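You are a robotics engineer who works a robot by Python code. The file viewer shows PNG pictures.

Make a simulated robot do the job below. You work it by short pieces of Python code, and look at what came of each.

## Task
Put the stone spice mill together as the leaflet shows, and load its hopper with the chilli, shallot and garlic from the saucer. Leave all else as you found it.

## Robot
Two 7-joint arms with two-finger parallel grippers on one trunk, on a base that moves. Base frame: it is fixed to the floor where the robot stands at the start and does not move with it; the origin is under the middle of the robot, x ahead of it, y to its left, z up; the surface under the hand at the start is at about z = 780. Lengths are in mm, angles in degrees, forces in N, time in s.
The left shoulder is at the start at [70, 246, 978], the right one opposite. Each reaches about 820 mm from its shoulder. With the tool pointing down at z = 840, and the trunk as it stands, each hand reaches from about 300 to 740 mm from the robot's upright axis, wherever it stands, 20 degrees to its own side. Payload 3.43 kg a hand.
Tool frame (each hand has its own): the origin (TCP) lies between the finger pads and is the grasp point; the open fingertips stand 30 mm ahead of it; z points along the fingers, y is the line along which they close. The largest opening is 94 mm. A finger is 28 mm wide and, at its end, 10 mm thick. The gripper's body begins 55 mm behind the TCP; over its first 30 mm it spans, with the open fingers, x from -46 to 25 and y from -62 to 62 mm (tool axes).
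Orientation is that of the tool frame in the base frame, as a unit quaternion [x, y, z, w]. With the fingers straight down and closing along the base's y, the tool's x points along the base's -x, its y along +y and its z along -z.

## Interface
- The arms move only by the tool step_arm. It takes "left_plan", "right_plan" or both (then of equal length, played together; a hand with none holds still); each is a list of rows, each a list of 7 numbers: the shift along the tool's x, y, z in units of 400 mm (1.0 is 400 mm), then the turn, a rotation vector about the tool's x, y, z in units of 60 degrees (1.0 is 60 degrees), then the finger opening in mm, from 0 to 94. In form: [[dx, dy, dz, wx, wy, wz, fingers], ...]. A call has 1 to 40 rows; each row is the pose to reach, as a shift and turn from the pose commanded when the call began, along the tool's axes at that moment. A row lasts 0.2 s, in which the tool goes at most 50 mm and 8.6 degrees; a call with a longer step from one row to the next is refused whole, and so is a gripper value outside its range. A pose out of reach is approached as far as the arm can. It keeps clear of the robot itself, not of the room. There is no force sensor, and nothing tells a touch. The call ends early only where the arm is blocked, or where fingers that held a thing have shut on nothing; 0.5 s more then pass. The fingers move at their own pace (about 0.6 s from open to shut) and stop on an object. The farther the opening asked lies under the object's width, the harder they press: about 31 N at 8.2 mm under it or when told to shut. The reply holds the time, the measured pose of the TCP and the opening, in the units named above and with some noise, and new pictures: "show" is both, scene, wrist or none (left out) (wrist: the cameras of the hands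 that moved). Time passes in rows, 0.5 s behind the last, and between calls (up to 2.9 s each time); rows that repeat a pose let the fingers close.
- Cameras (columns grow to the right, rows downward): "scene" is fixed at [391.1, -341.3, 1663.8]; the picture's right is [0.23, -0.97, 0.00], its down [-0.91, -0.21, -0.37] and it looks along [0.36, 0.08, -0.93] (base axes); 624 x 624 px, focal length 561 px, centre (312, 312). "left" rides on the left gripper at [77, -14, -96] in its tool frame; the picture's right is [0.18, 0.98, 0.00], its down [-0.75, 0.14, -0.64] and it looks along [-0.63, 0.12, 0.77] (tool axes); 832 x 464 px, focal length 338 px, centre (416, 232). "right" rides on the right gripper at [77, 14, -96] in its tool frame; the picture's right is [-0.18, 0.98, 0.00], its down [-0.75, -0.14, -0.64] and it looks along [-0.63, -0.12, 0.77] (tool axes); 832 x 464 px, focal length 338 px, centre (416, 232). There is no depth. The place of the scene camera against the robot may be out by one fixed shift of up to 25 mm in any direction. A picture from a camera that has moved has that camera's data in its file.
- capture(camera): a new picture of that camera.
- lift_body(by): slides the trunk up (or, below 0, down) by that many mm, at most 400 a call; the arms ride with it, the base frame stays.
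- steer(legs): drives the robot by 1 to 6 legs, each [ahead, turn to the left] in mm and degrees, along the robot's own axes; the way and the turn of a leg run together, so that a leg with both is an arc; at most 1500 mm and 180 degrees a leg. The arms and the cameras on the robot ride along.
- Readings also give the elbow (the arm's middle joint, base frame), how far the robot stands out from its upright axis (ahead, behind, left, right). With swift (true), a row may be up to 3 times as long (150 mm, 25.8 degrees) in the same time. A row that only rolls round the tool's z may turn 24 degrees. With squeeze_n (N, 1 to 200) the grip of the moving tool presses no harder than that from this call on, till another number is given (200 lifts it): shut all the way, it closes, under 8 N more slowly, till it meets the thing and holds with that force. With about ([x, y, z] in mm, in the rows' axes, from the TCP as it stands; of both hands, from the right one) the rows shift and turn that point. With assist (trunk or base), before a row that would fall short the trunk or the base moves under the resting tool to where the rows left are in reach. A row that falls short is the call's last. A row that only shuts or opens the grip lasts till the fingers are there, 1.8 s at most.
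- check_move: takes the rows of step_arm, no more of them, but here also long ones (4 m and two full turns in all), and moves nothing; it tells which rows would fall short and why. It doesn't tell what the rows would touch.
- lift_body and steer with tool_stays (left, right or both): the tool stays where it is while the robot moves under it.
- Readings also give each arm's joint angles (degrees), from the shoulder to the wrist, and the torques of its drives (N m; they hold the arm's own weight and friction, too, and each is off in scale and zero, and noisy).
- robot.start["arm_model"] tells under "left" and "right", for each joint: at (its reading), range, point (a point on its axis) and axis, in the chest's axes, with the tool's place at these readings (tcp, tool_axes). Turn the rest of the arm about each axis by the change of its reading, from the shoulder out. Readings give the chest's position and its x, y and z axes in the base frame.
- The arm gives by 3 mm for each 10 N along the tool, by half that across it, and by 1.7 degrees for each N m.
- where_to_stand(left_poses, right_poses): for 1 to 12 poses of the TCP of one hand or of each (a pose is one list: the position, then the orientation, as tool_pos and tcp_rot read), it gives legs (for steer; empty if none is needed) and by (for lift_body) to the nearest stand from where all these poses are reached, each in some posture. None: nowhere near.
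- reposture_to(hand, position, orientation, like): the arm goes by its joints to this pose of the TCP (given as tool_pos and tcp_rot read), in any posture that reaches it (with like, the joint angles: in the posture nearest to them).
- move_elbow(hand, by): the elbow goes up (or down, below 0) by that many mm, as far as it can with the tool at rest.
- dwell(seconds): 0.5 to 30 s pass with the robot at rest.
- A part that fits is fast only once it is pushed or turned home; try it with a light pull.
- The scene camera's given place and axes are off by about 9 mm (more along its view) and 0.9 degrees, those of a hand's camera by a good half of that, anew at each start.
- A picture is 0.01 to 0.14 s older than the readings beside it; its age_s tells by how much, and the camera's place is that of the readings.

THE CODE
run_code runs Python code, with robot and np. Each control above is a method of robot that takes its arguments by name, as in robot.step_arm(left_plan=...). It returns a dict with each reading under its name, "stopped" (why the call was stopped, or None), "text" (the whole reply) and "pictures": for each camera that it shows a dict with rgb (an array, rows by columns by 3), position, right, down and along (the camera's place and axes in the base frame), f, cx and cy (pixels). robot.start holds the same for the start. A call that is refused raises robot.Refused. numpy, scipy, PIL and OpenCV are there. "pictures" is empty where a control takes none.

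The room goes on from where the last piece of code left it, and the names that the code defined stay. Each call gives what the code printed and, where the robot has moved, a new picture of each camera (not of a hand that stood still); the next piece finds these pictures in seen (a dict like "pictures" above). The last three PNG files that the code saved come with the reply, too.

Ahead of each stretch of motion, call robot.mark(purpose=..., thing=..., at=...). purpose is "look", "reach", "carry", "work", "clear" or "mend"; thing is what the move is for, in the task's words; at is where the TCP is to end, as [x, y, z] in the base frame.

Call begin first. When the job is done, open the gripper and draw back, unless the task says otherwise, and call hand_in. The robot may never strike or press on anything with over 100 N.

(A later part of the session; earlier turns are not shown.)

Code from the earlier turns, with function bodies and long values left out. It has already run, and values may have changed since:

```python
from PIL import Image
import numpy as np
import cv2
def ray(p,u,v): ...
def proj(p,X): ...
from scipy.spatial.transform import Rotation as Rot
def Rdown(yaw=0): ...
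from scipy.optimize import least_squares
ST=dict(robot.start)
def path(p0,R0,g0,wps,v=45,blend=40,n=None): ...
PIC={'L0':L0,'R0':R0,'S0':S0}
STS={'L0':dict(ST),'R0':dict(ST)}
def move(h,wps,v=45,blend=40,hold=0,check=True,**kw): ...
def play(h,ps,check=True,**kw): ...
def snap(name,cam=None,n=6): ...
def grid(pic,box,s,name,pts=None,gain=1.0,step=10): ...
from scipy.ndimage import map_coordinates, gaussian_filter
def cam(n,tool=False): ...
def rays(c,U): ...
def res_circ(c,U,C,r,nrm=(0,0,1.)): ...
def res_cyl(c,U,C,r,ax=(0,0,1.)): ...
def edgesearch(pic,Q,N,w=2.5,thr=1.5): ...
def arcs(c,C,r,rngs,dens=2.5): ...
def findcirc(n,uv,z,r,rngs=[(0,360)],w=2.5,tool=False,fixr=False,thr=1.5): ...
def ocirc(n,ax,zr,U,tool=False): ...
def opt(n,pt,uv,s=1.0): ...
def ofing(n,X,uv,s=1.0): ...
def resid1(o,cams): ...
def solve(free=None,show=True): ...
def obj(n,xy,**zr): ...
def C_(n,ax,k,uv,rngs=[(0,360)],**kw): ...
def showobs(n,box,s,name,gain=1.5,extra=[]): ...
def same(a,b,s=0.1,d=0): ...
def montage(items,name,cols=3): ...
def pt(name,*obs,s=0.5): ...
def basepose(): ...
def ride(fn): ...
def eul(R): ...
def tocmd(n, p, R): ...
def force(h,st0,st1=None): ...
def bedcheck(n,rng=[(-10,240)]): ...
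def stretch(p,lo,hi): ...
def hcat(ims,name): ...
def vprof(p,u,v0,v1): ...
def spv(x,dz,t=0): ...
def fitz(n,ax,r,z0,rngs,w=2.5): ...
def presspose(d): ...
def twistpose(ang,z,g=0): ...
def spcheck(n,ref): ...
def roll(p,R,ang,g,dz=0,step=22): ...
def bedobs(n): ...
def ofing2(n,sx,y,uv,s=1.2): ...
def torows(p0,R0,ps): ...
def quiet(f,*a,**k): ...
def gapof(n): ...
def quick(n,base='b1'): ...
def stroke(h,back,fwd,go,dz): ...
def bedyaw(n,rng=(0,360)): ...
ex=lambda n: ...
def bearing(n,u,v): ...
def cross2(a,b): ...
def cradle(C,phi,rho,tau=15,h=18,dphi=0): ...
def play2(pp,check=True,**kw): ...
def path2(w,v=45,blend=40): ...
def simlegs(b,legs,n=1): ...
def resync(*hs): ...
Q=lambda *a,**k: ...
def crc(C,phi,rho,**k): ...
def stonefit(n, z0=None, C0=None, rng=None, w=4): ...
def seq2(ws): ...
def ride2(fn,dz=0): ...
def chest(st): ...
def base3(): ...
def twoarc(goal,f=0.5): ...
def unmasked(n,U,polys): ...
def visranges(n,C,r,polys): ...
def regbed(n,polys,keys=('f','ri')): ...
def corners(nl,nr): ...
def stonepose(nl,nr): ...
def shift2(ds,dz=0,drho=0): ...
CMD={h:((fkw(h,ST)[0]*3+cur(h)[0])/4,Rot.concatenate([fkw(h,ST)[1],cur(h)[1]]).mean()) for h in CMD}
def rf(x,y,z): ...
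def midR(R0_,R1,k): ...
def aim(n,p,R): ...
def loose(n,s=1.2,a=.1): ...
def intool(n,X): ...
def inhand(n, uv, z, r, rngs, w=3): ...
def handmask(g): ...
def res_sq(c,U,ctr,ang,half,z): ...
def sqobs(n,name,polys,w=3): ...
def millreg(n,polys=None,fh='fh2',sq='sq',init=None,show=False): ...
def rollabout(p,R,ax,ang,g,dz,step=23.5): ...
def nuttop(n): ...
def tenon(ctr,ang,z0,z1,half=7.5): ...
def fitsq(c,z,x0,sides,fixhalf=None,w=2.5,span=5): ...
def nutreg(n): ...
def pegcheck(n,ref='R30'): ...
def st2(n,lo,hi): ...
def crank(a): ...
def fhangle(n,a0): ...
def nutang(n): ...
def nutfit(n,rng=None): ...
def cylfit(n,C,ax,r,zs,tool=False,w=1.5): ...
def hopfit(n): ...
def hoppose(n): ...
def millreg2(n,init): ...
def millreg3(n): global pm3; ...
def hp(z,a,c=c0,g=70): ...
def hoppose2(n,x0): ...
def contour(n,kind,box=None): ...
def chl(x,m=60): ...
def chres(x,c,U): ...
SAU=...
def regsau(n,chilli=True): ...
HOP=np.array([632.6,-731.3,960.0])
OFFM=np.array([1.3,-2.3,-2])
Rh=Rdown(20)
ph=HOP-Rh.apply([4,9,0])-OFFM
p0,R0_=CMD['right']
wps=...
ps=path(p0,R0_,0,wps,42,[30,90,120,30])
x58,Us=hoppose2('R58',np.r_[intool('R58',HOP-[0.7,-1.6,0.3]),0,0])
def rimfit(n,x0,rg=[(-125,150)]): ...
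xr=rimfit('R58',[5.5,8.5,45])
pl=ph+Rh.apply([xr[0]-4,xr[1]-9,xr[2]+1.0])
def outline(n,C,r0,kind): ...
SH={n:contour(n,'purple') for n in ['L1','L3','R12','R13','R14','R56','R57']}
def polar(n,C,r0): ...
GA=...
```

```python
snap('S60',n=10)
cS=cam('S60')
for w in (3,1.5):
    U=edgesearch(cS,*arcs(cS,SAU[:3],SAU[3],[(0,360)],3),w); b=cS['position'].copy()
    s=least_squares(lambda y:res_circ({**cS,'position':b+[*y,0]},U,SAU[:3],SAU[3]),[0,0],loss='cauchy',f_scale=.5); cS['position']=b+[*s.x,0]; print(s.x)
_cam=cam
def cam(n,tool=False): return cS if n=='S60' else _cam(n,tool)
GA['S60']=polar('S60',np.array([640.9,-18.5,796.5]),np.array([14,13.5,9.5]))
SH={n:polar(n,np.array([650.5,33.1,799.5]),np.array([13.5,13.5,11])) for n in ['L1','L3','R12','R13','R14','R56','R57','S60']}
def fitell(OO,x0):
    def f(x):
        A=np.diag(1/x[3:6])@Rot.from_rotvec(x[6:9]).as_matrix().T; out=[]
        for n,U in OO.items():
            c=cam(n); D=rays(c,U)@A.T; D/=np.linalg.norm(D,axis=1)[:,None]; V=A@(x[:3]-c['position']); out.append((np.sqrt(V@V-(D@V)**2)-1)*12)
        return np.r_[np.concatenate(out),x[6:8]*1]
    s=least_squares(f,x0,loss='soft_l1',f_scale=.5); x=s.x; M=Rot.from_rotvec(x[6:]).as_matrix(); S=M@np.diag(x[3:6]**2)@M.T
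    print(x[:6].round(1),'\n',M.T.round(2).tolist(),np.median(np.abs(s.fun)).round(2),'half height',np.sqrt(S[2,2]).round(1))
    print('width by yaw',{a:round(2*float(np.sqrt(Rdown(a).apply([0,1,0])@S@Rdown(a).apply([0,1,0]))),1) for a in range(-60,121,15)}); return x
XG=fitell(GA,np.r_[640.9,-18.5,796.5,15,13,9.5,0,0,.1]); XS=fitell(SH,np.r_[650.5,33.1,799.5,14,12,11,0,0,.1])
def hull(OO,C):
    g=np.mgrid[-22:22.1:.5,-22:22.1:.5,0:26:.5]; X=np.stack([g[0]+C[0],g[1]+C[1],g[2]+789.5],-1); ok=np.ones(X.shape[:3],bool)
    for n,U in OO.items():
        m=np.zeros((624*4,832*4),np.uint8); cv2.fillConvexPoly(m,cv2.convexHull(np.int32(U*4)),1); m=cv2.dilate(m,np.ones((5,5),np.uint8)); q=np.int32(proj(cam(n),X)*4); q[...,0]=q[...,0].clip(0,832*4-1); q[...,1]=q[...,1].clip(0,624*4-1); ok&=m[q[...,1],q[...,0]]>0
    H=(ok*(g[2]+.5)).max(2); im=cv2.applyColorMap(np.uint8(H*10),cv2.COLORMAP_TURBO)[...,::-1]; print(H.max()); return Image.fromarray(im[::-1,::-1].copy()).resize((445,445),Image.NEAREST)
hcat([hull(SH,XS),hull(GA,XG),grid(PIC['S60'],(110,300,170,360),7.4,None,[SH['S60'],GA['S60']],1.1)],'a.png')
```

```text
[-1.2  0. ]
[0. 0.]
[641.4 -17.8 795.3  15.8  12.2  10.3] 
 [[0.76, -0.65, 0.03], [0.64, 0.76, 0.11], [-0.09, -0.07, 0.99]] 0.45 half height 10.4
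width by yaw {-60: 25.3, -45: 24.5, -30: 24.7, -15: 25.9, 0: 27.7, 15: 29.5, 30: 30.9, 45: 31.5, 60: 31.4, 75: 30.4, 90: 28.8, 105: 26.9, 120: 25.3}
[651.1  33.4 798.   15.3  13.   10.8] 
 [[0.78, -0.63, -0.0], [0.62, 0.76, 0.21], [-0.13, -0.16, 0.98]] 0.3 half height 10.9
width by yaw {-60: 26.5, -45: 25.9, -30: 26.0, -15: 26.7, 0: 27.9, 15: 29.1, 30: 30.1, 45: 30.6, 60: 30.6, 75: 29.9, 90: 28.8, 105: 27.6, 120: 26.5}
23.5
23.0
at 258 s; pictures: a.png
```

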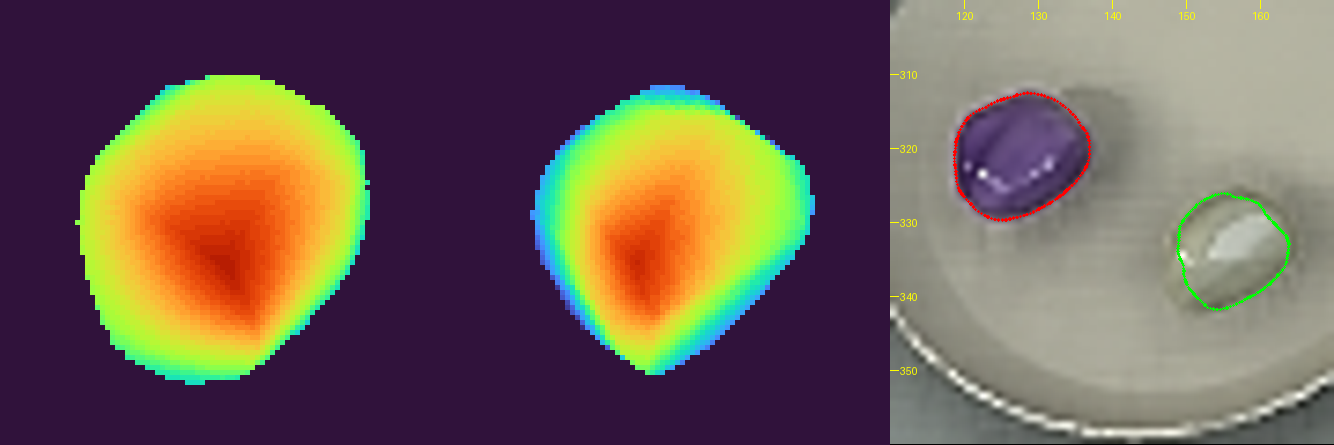

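```python
OFFT=np.array([-1.7,.5,-.3]); Rs=Rdown(-39); psh=np.array([651.1,33.4,824.3])-Rs.apply([1.9,0,0])-OFFT
robot.mark(purpose='reach',thing='shallot',at=psh.round(1).tolist())
p0,R0_=CMD['right']
wps=[(p0+[0,0,45],R0_,20),(p0+[0,0,82],R0_,20),(np.array([690,-450,1038.]),Rdown(-5),28),(np.array([680,-120,965.]),Rdown(-30),36),(psh+[0,0,62],Rs,37),(psh,Rs,37)]
ps=path(p0,R0_,20,wps,45,[10,30,120,70,30]); print(np.array([np.r_[p,eul(R_)[2],g] for p,R_,g in ps]).round(0)[[0,1,2,3,4,-6,-5,-4,-3,-2,-1]])
ps=ps[:-1]+[(psh+[0,0,4],Rs,37),ps[-1]]
play('right',ps)
quick('R61','b4'); regsau('R61',False); print(intool('R61',XS[:3]))
```

```text
[[ 637. -736.  978.   20.   20.]
 [ 637. -736. 1013.   20.   20.]
 [ 639. -723. 1042.   19.   20.]
 [ 647. -681. 1042.   15.   22.]
 [ 655. -638. 1041.   11.   23.]
 [ 669.  -55.  931.  -34.   36.]
 [ 662.  -17.  912.  -36.   37.]
 [ 656.   19.  891.  -38.   37.]
 [ 654.   32.  861.  -39.   37.]
 [ 654.   32.  837.  -39.   37.]
 [ 654.   32.  825.  -39.   37.]]
right t 263.4 [653.4  30.6 824.5] tilt/yaw [  0.    0.  -39.2] gap 35.7 q [115.7, -14.0, -6.4, 96.8, 39.6, -25.6, 66.5] tq [15.28, 0.79, -2.19, -3.77, 0.13, 0.15, 0.04] base [151.5, -128.3, 41.9] chest z 1218.9
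rows 25 err [-0.9 -1.1 -0.1]
R61 [-1.  -0.2  0.9] [652.5  30.9 825. ] 0.14
[ 2.8  1.1 27. ]
at 263 s; pictures: scene, right
```

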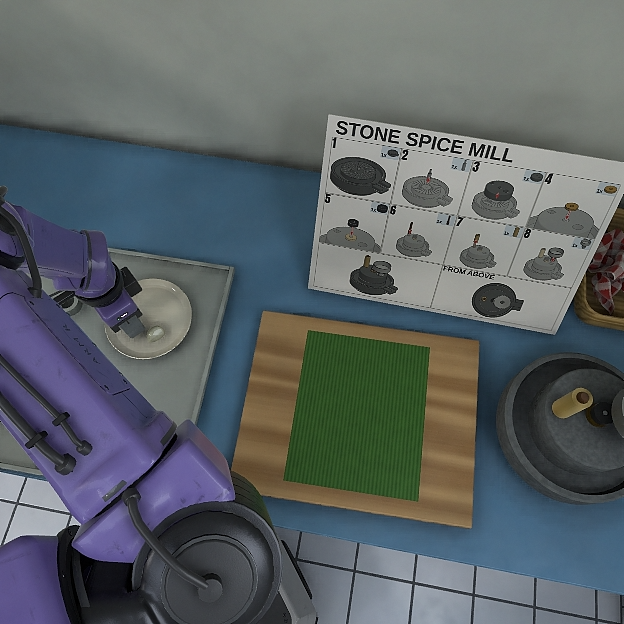

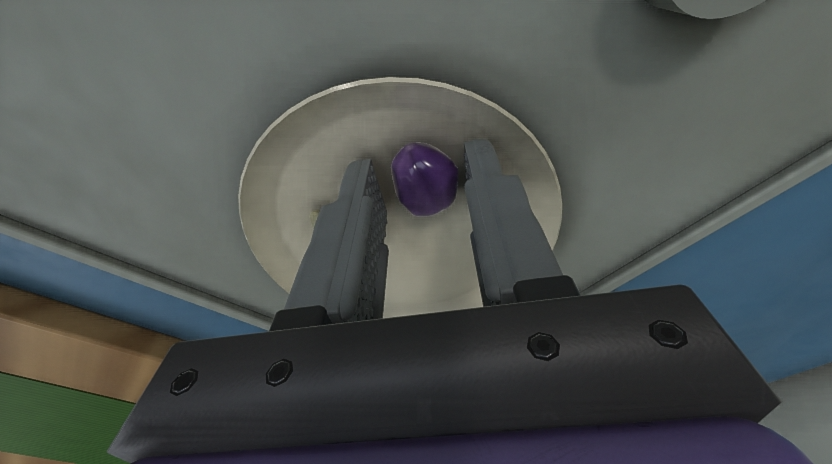

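```python
pg=psh+Rs.apply([.5,1.0,2.0])
play('right',[(pg,Rs,32),(pg,Rs,0)],squeeze_n=8)
snap('R62',n=4)
assert 18<ST['right_finger_gap']<30
robot.mark(purpose='carry',thing='shallot',at=[632,-731,966])
play('right',[(pg+[0,0,z],Rs,0) for z in (4,14,30,42)])
snap('R63',n=6)
hcat([grid(PIC[n],(330,90,520,260),3.5,None,None,1.4,step=20) for n in('R62','R63')],'a.png')
```

```text
right t 264.5 [655.   32.3 822.4] tilt/yaw [ -0.1   0.1 -39.3] gap 25.9 q [115.1, -14.2, -6.5, 96.1, 39.6, -25.8, 66.8] tq [15.5, 0.75, -2.46, -3.99, 0.05, 0.08, 0.08] base [151.5, -128.3, 41.9] chest z 1219.0
rows 2 err [ 0.5 -0.5 -0.2]
R62 cam [605.1  92.1 917.7] in tool [ 76.6  14.5 -95.2]
right t 265.9 [654.4  32.1 862.9] tilt/yaw [  0.   -0.1 -39.2] gap 25.9 q [122.6, -14.1, -5.3, 100.7, 37.5, -28.5, 69.7] tq [15.26, 2.33, -2.25, -4.16, 0.02, 0.03, 0.08] base [151.5, -128.3, 41.9] chest z 1221.4
rows 4 err [-0.1 -0.7 -1.7]
R63 cam [605.   92.8 960.2] in tool [ 76.5  15.9 -97.4]
at 266 s; pictures: scene, right, a.png
```

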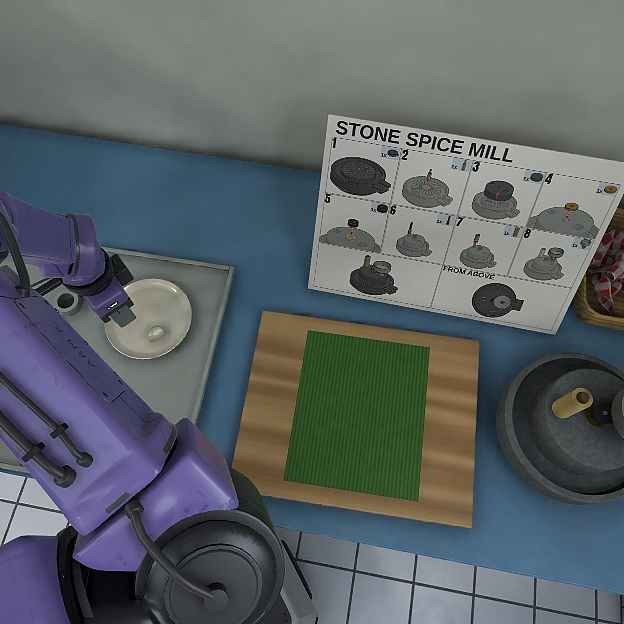

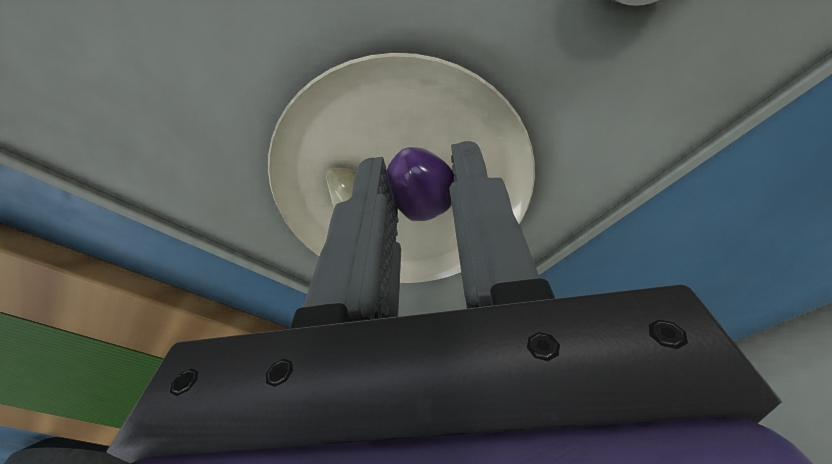

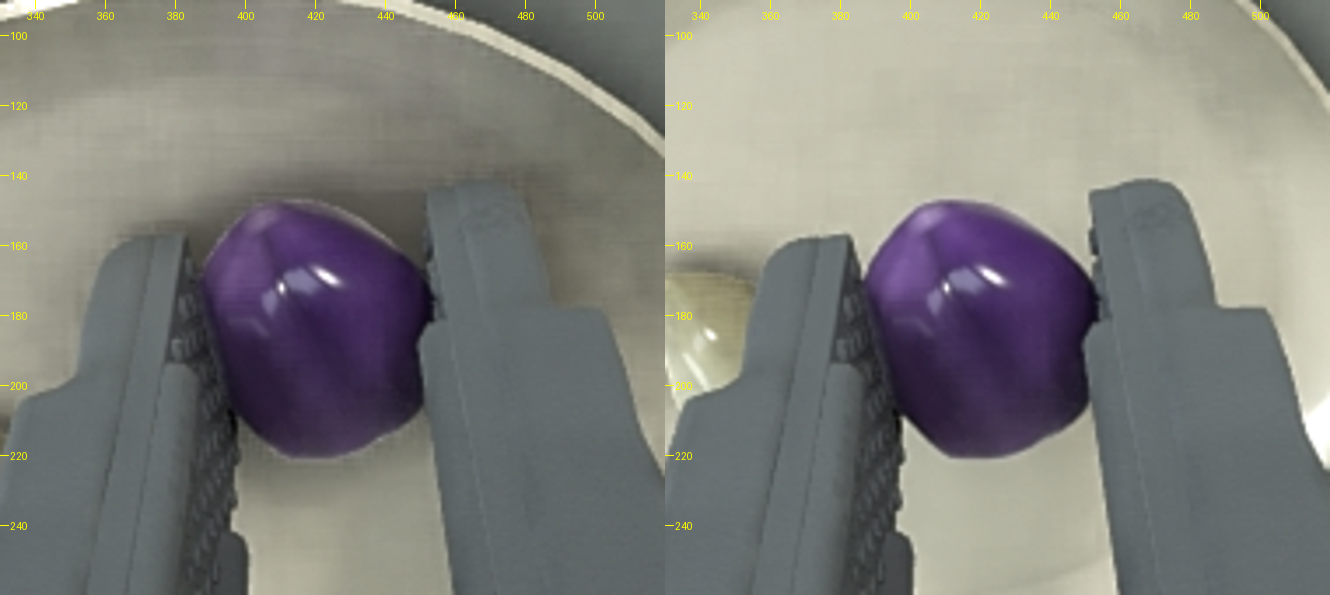

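```python
HOPC=np.array([630.05,-728.8,961.9]); pl=HOPC+Rs.apply([6-1.9,0,1.0])
p0,R0_=CMD['right']
wps=[(np.array([657,20,915.]),Rs,0),(np.array([690,-170,1010.]),Rs,0),(np.array([692,-480,1050.]),Rs,0),(pl+[0,0,84],Rs,0),(pl,Rs,0)]
ps=path(p0,R0_,0,wps,42,[30,90,120,35]); ps=ps[:-1]+[(pl+[0,0,4],Rs,0),ps[-1]]; print(np.array([np.r_[p,eul(R_)[2],g] for p,R_,g in ps]).round(0)[-8:])
play('right',ps)
snap('R64',n=6); rimfit('R64',[-4.1,0,-1],[(-70,80)]); print(force('right',STS['R53']))
```

```text
[[ 656. -616. 1047.  -39.    0.]
 [ 645. -657. 1046.  -39.    0.]
 [ 635. -697. 1045.  -39.    0.]
 [ 628. -723. 1029.  -39.    0.]
 [ 627. -726.  997.  -39.    0.]
 [ 627. -726.  973.  -39.    0.]
 [ 627. -726.  965.  -39.    0.]
 [ 627. -726.  961.  -39.    0.]]
right t 271.3 [ 627.3 -726.3  960.2] tilt/yaw [ -0.1  -0.  -39.2] gap 25.9 q [150.5, 63.4, -101.3, 74.4, 67.2, -67.4, -28.4] tq [-1.25, -15.84, -5.8, -4.77, 0.11, 0.14, 0.07] base [151.5, -128.3, 41.9] chest z 1221.2
rows 25 err [ 0.4 -0.1 -0.7]
R64 cam [ 578.  -666.7 1056.8] in tool [ 75.8  14.9 -96.7]
R64 rim in tool [-5.1  0.6 -0.1] 66 0.11
(array([ 0.1, -1.2,  1.1]), [0.39, 0.06, -0.01])
at 271 s; pictures: scene, right
```

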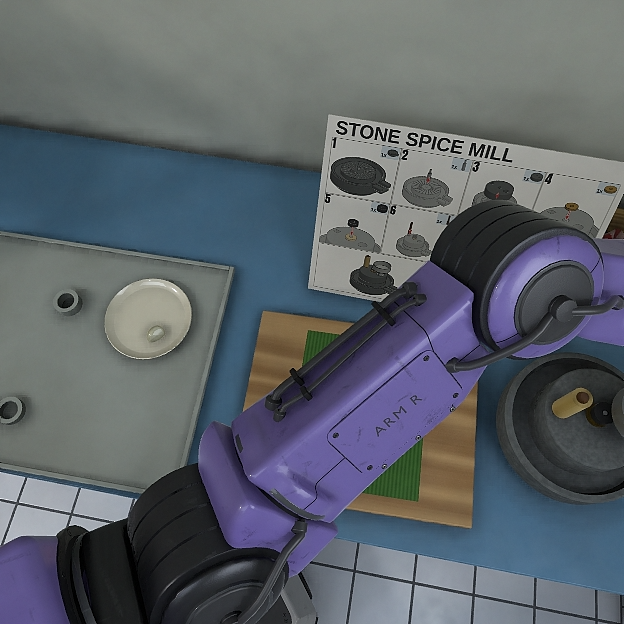

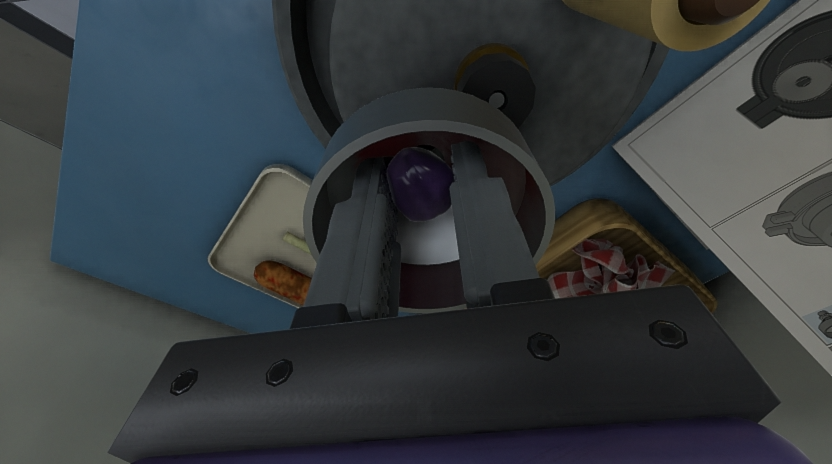

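```python
snap('R64',n=16); grid(PIC['R64'],(300,90,560,320),4,'a.png',None,3,step=20);
```

```text
R64 cam [ 578.  -666.7 1056.8] in tool [ 75.8  14.9 -96.7]
at 271 s; pictures: a.png
```

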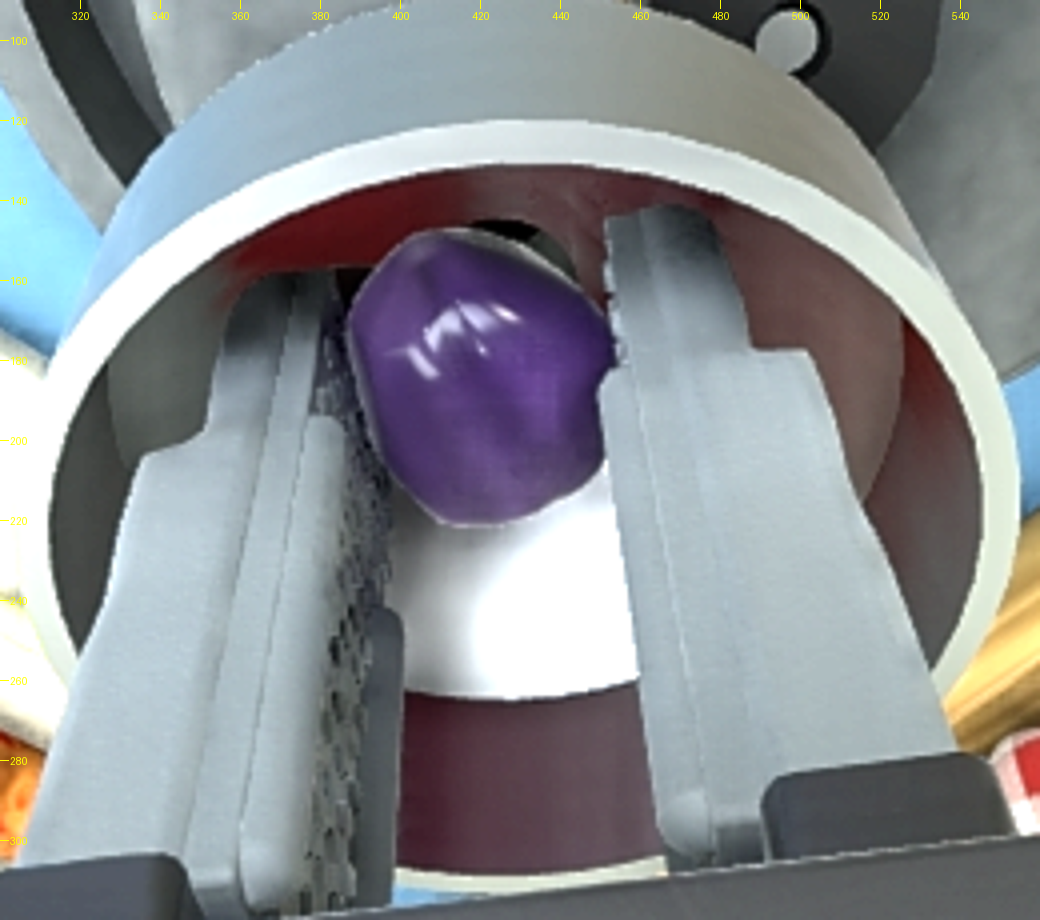

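```python
robot.mark(purpose='clear',thing='shallot',at=[round(pl[0]),round(pl[1]),1020])
play('right',[(pl,Rs,33),(pl+[0,0,6],Rs,33),(pl+[0,0,22],Rs,33),(pl+[0,0,44],Rs,37),(pl+[0,0,60],Rs,37)])
snap('R65',n=12); grid(PIC['R65'],(300,10,560,260),3.6,'a.png',None,2,step=20); rimfit('R65',[-4.5,0,59],[(-120,120)])
```

```text
right t 273.1 [ 628.8 -726.6 1018.9] tilt/yaw [ -0.1  -0.  -39.2] gap 36.7 q [152.3, 57.3, -106.5, 76.0, 68.0, -74.5, -25.6] tq [-0.67, -16.75, -6.28, -5.65, 0.02, -0.02, 0.08] base [151.5, -128.3, 41.9] chest z 1221.2
rows 5 err [ 1.9 -0.4 -2. ]
R65 cam [ 578.3 -667.  1115.9] in tool [ 76.7  14.1 -97.1]
R65 rim in tool [-4.5  0.8 59.2] 90 0.09
at 273 s; pictures: scene, right, a.png
```

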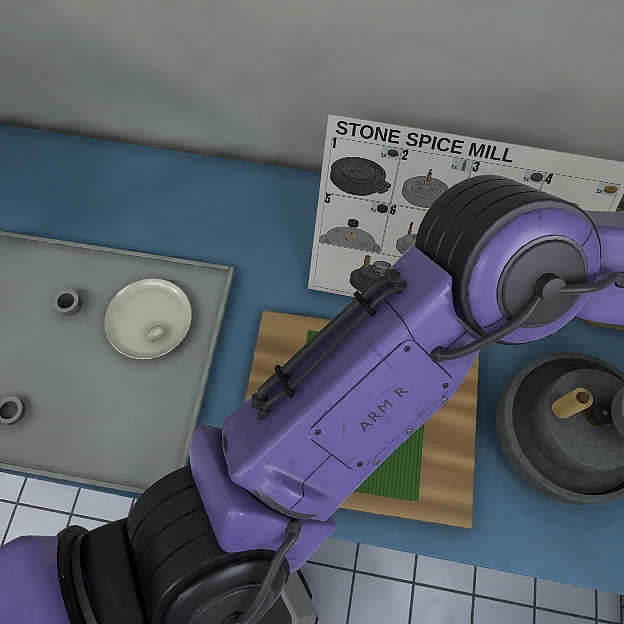

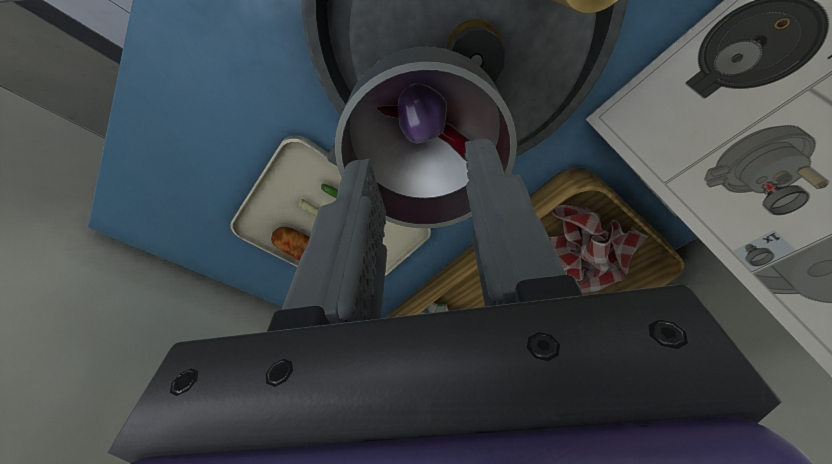

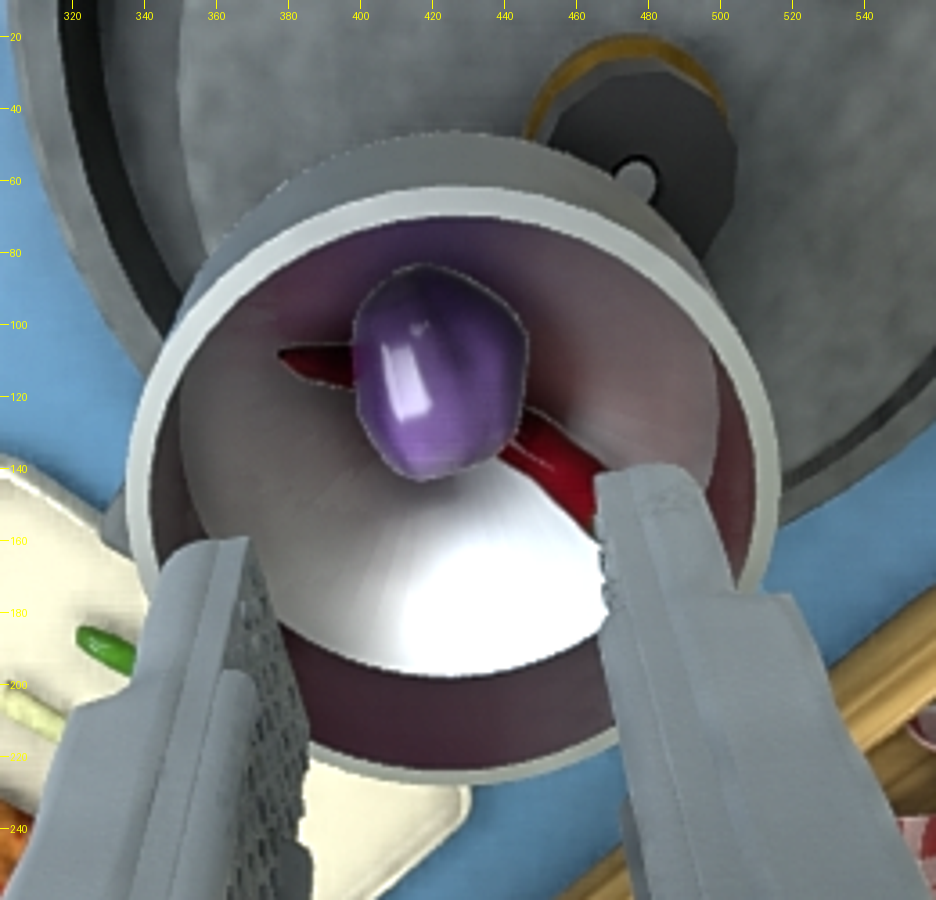

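```python
OFFT=np.array([-1.8,-.8,.4]); pga=np.array([641.2,-17.8,822.6])-Rs.apply([1.9,0,0])-OFFT
robot.mark(purpose='reach',thing='garlic',at=pga.round(1).tolist())
p0,R0_=CMD['right']
wps=[(p0+[4,25,18],Rs,37),(np.array([690,-460,1036.]),Rs,37),(np.array([675,-160,960.]),Rs,37),(pga+[0,0,62],Rs,37),(pga,Rs,37)]
ps=path(p0,R0_,37,wps,45,[15,120,70,30]); ps=ps[:-1]+[(pga+[0,0,4],Rs,37),ps[-1]]
play('right',ps)
quick('R66','b4'); regsau('R66',False); print(intool('R66',XG[:3]),force('right',STS['R61']))
grid(PIC['R66'],(330,90,520,260),4,'a.png',None,1.4,step=20);
```

```text
right t 277.9 [645.  -18.1 822.7] tilt/yaw [ -0.2  -0.1 -39.2] gap 36.7 q [117.6, -11.9, -7.9, 105.7, 51.8, -20.0, 47.8] tq [14.4, 1.53, -2.15, -2.81, 0.06, 0.19, 0.02] base [151.5, -128.3, 41.9] chest z 1221.0
rows 22 err [0.5 0.1 0.5]
R66 [-2.  -0.6 -0.1] [643.1 -17.3 822.8] 0.42
[ 1.  -1.4 27.5] (array([0.9, 1.6, 1.7]), [-0.16, 0.18, -0.0])
at 278 s; pictures: scene, right, a.png
```

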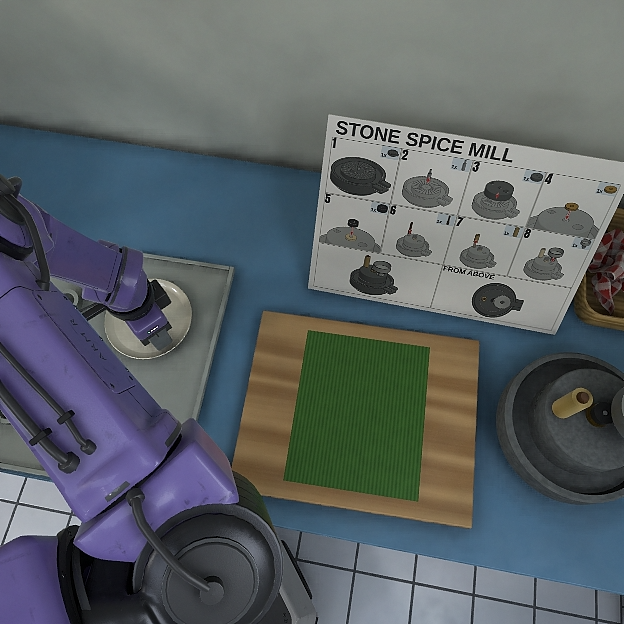

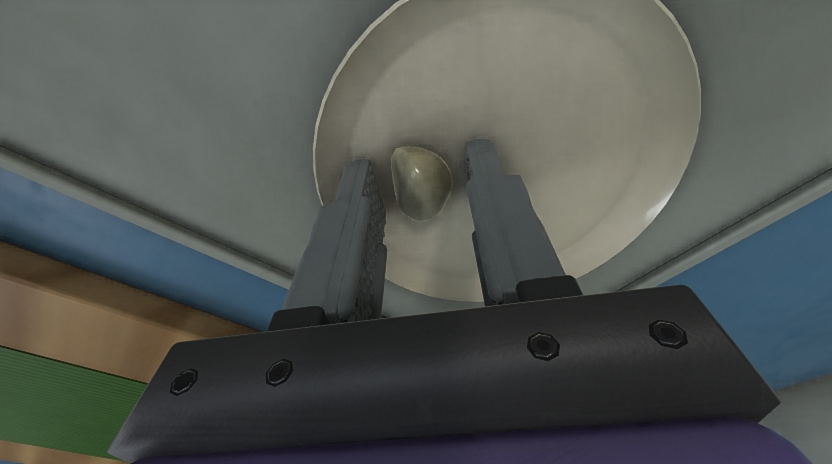

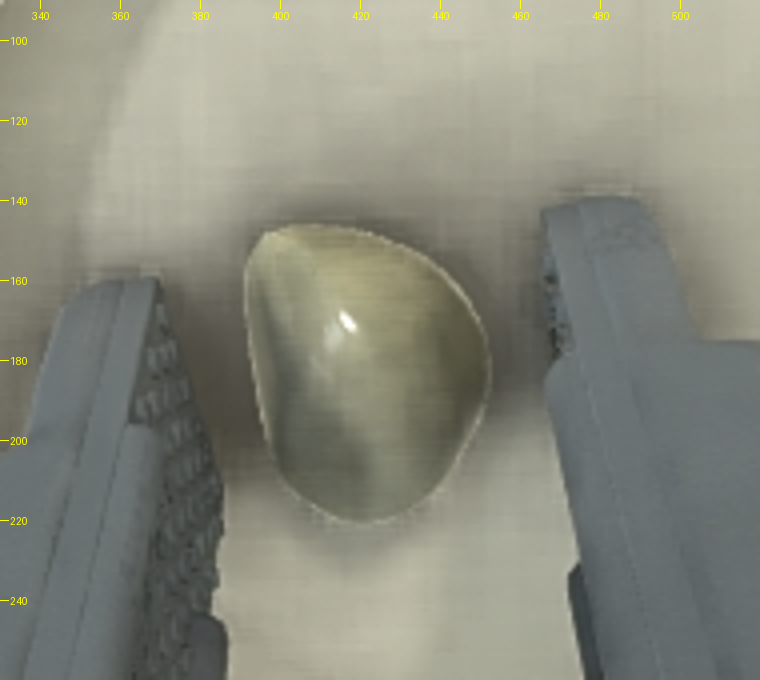

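```python
pg=pga+Rs.apply([0,-.5,0.9])
play('right',[(pg,Rs,30),(pg,Rs,0)],squeeze_n=8)
snap('R67',n=4); print(force('right',STS['R61']))
grid(PIC['R67'],(330,90,520,260),4,'a.png',None,1.4,step=20);
```

```text
right t 279.2 [645.5 -18.1 822.7] tilt/yaw [  0.   -0.1 -39.2] gap 23.1 q [117.5, -11.6, -7.8, 105.8, 51.7, -19.6, 47.4] tq [13.97, 1.45, -1.96, -2.54, 0.1, 0.2, 0.05] base [151.5, -128.3, 41.9] chest z 1221.0
rows 2 err [1.3 0.5 1.4]
R67 cam [596.3  40.3 917.8] in tool [ 74.8  14.3 -95.2]
(array([1.4, 1.7, 2.6]), [-0.17, 0.26, 0.03])
at 279 s; pictures: scene, right, a.png
```

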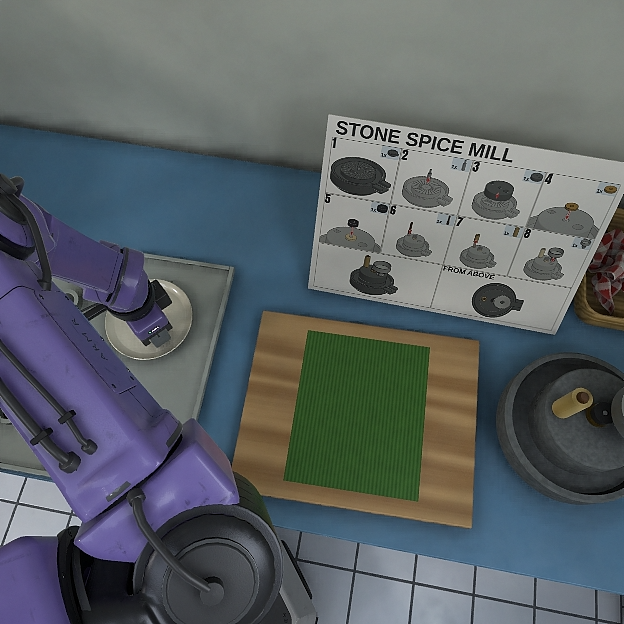

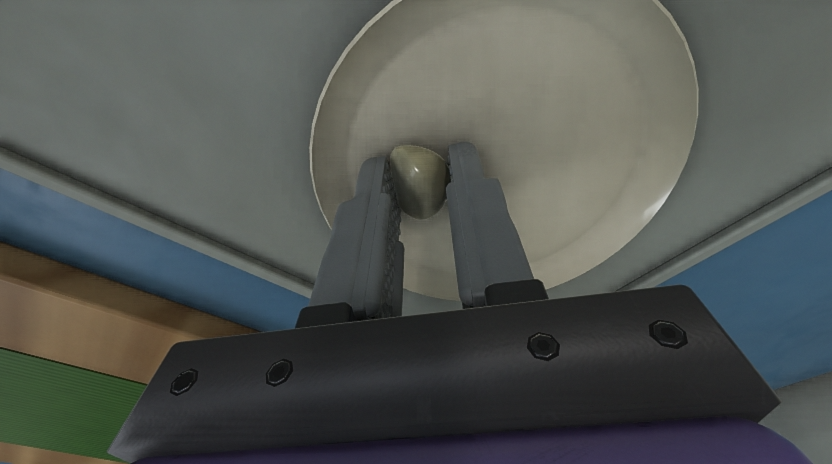

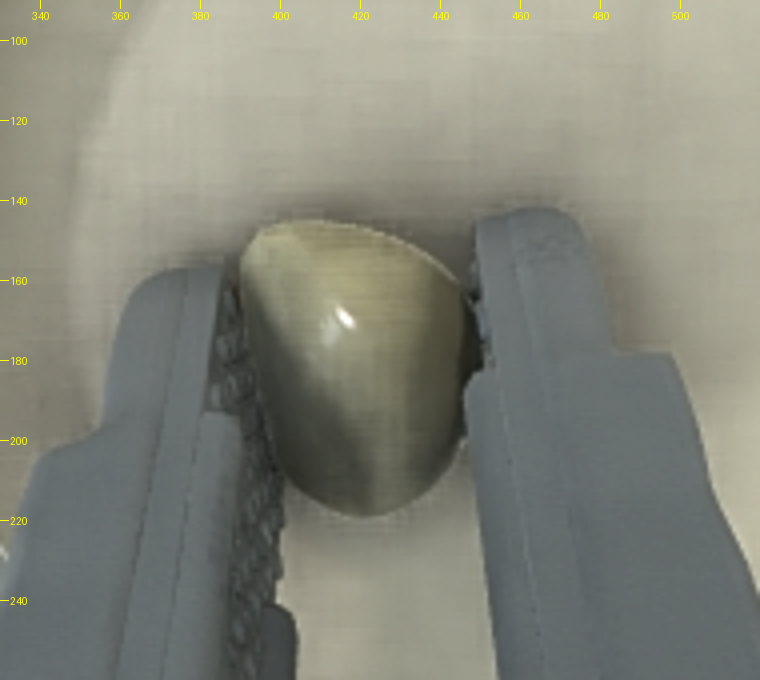

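```python
robot.mark(purpose='carry',thing='garlic',at=[641,-738,972])
play('right',[(pg+[0,0,z],Rs,0) for z in (4,14,30,42)])
snap('R68',n=6)
hcat([grid(PIC[n],(330,90,520,260),3.5,None,None,1.4,step=20) for n in('R67','R68')],'a.png')
ct=cam('R65',True)
for d in (28,32,36):
    o,dd=ray(ct,422,113); print(d,o+dd*(59.2+d-o[2])/dd[2]-[-4.5,.8,59.2])
```

```text
right t 280.5 [642.8 -19.8 862. ] tilt/yaw [  0.   -0.1 -39.2] gap 23.0 q [125.1, -13.5, -8.1, 110.7, 51.4, -23.5, 50.0] tq [14.7, 0.76, -2.76, -2.91, 0.01, -0.01, 0.09] base [151.5, -128.3, 41.9] chest z 1221.0
rows 4 err [-1.4 -1.2 -1.3]
R68 cam [594.   41.1 958.1] in tool [ 76.1  16.5 -96.2]
28 [12.5  0.9 28. ]
32 [11.   0.6 32. ]
36 [ 9.5  0.4 36. ]
at 280 s; pictures: scene, right, a.png
```

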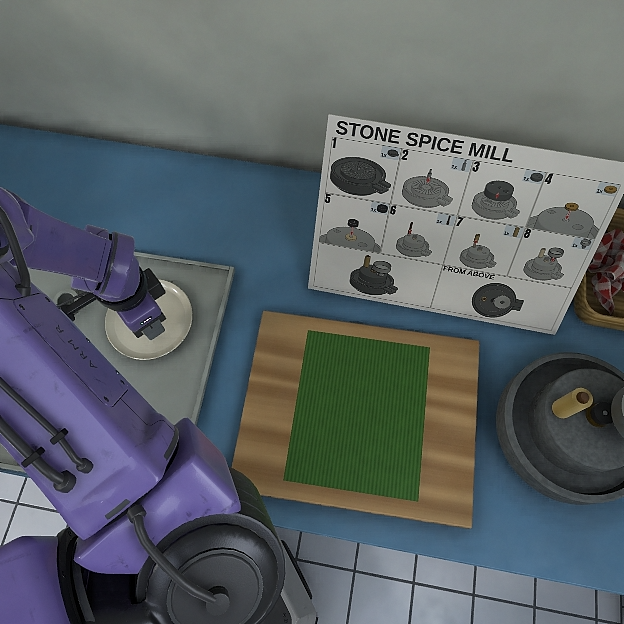

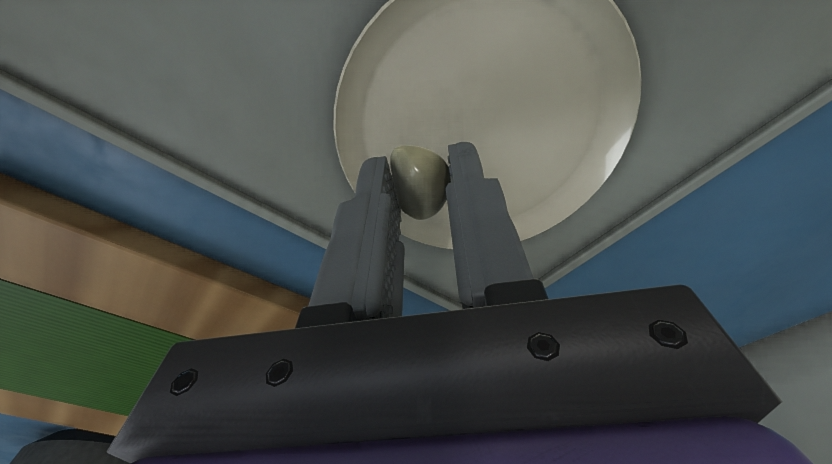

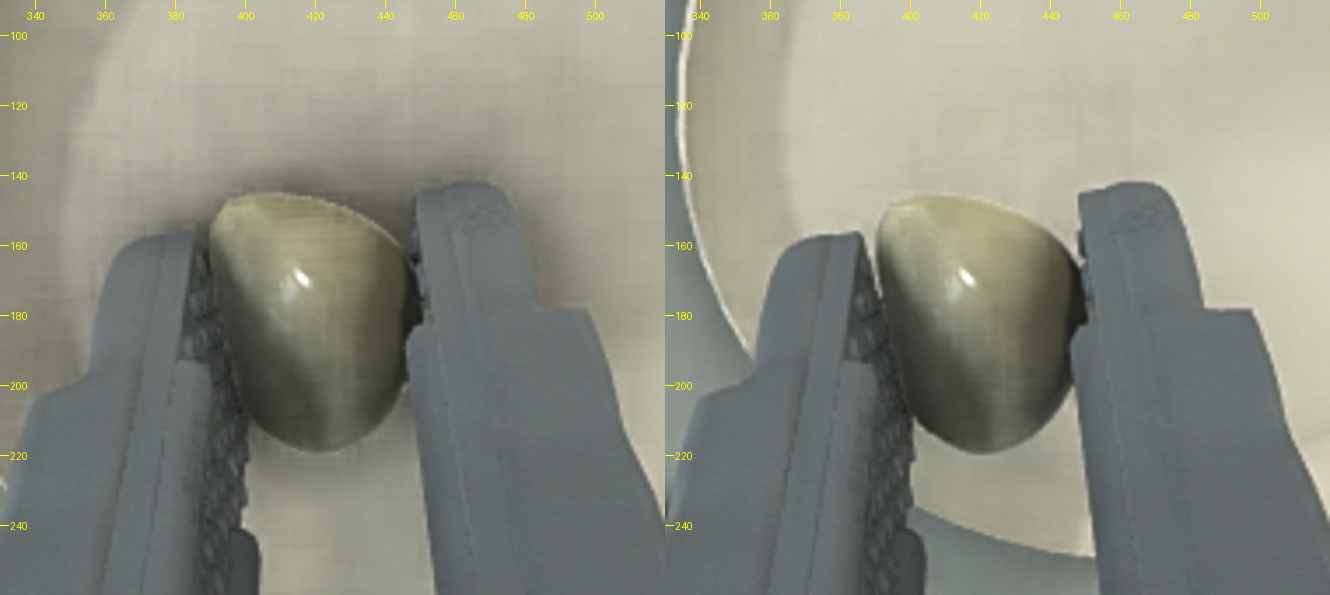

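```python
pl=HOPC+Rs.apply([-14-1.9,0.3,-7.0])
p0,R0_=CMD['right']
wps=[(np.array([647,-30,915.]),Rs,0),(np.array([688,-200,1010.]),Rs,0),(np.array([692,-490,1050.]),Rs,0),(pl+[0,0,76],Rs,0),(pl,Rs,0)]
ps=path(p0,R0_,0,wps,42,[30,90,120,35]); ps=ps[:-1]+[(pl+[0,0,4],Rs,0),ps[-1]]; print(np.array([np.r_[p,eul(R_)[2],g] for p,R_,g in ps]).round(0)[-7:])
play('right',ps)
snap('R69',n=10); rimfit('R69',[15.3,0,7.5],[(-90,90)]); print(force('right',STS['R53'])); grid(PIC['R69'],(300,20,560,260),3.6,'a.png',None,2,step=20);
```

```text
[[ 658. -661. 1046.  -39.    0.]
 [ 650. -702. 1046.  -39.    0.]
 [ 644. -732. 1034.  -39.    0.]
 [ 643. -739. 1005.  -39.    0.]
 [ 643. -739.  981.  -39.    0.]
 [ 643. -739.  973.  -39.    0.]
 [ 643. -739.  969.  -39.    0.]]
right t 285.6 [ 644.  -741.2  968.3] tilt/yaw [  0.   -0.1 -39.2] gap 23.0 q [150.4, 65.9, -102.0, 67.8, 67.8, -71.4, -23.9] tq [-1.8, -16.58, -5.42, -5.06, -0.01, 0.13, 0.02] base [151.5, -128.3, 41.9] chest z 1221.6
rows 24 err [ 1.4 -2.6 -0.6]
R69 cam [ 593.3 -680.3 1062.8] in tool [ 77.6  15.3 -94.6]
R69 rim in tool [15.9  1.3  7.8] 80 0.1
(array([-1. , -2.1,  0.8]), [0.57, -0.19, -0.06])
at 286 s; pictures: scene, right, a.png
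```

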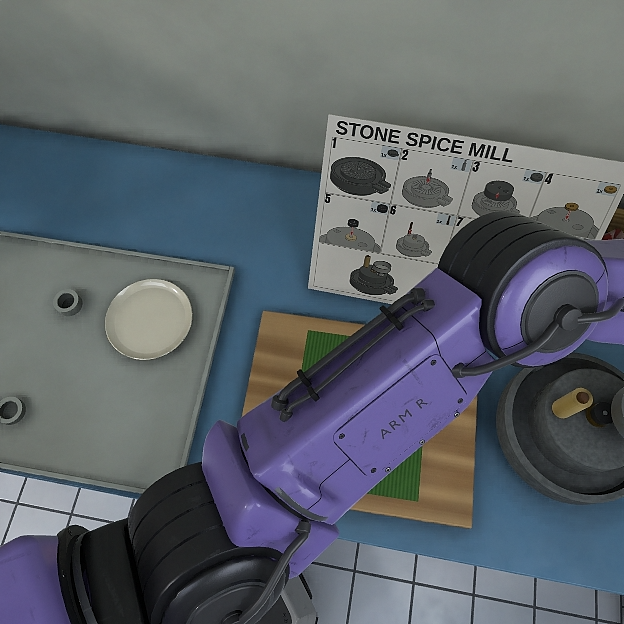

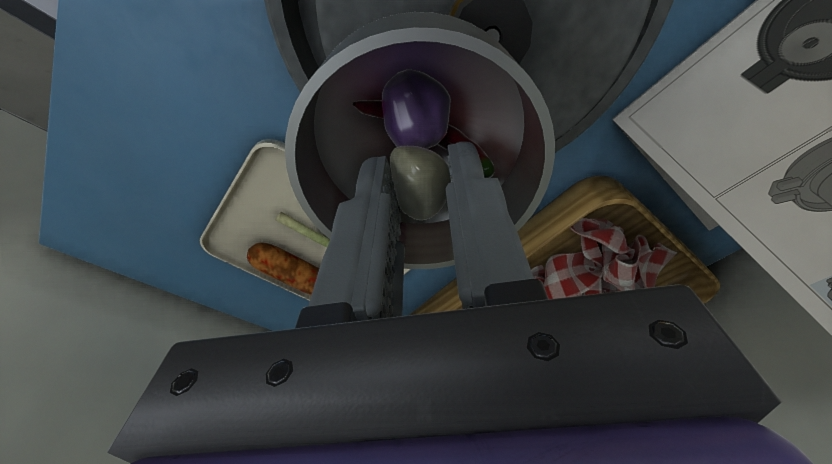

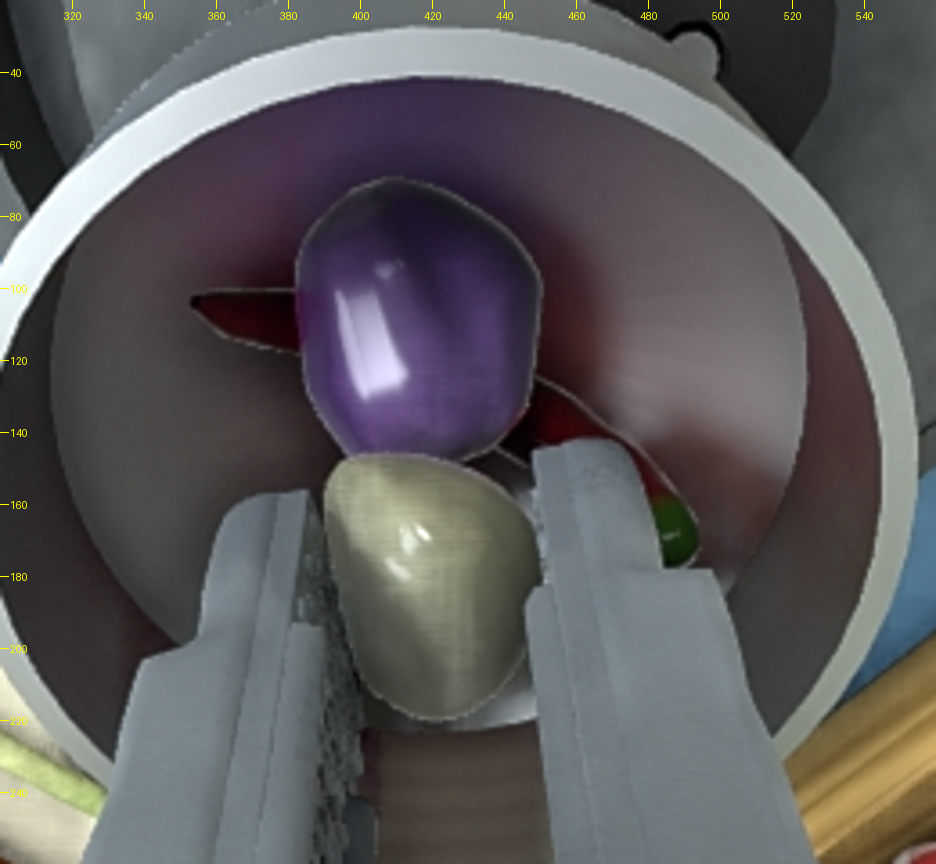

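```python
pe=np.array([578,-646,1130.])
robot.mark(purpose='clear',thing='garlic',at=pe.tolist())
p1=pl+Rs.apply([.5,.8,0])
ps=[(p1,Rs,30),(p1+[0,0,3],Rs,30)]+path(p1+[0,0,3],Rs,30,[(p1+[0,0,50],Rs,30),(p1+[0,0,90],Rs,45),(pe,Rs,94)],32,[5,35])
ps[0]=(pl,Rs,30)
play('right',ps)
quick('R70','b4'); snap('S70',n=10)
grid(PIC['R70'],(260,0,620,290),3.2,'a.png',None,1.7,step=20)
hcat([Image.fromarray(PIC['S0']['rgb']),Image.fromarray(PIC['S70']['rgb'])],'b.png')
```

```text
right t 288.5 [ 578.9 -647.7 1128.8] tilt/yaw [  0.1   0.1 -39.2] gap 94.0 q [148.8, 33.2, -112.1, 100.3, 68.0, -81.5, -29.7] tq [0.43, -12.39, -6.47, -6.21, -0.01, 0.0, 0.06] base [151.5, -128.3, 41.9] chest z 1219.6
rows 11 err [ 0.9 -1.7 -1.2]
at 288 s; pictures: scene, right, a.png, b.png
```

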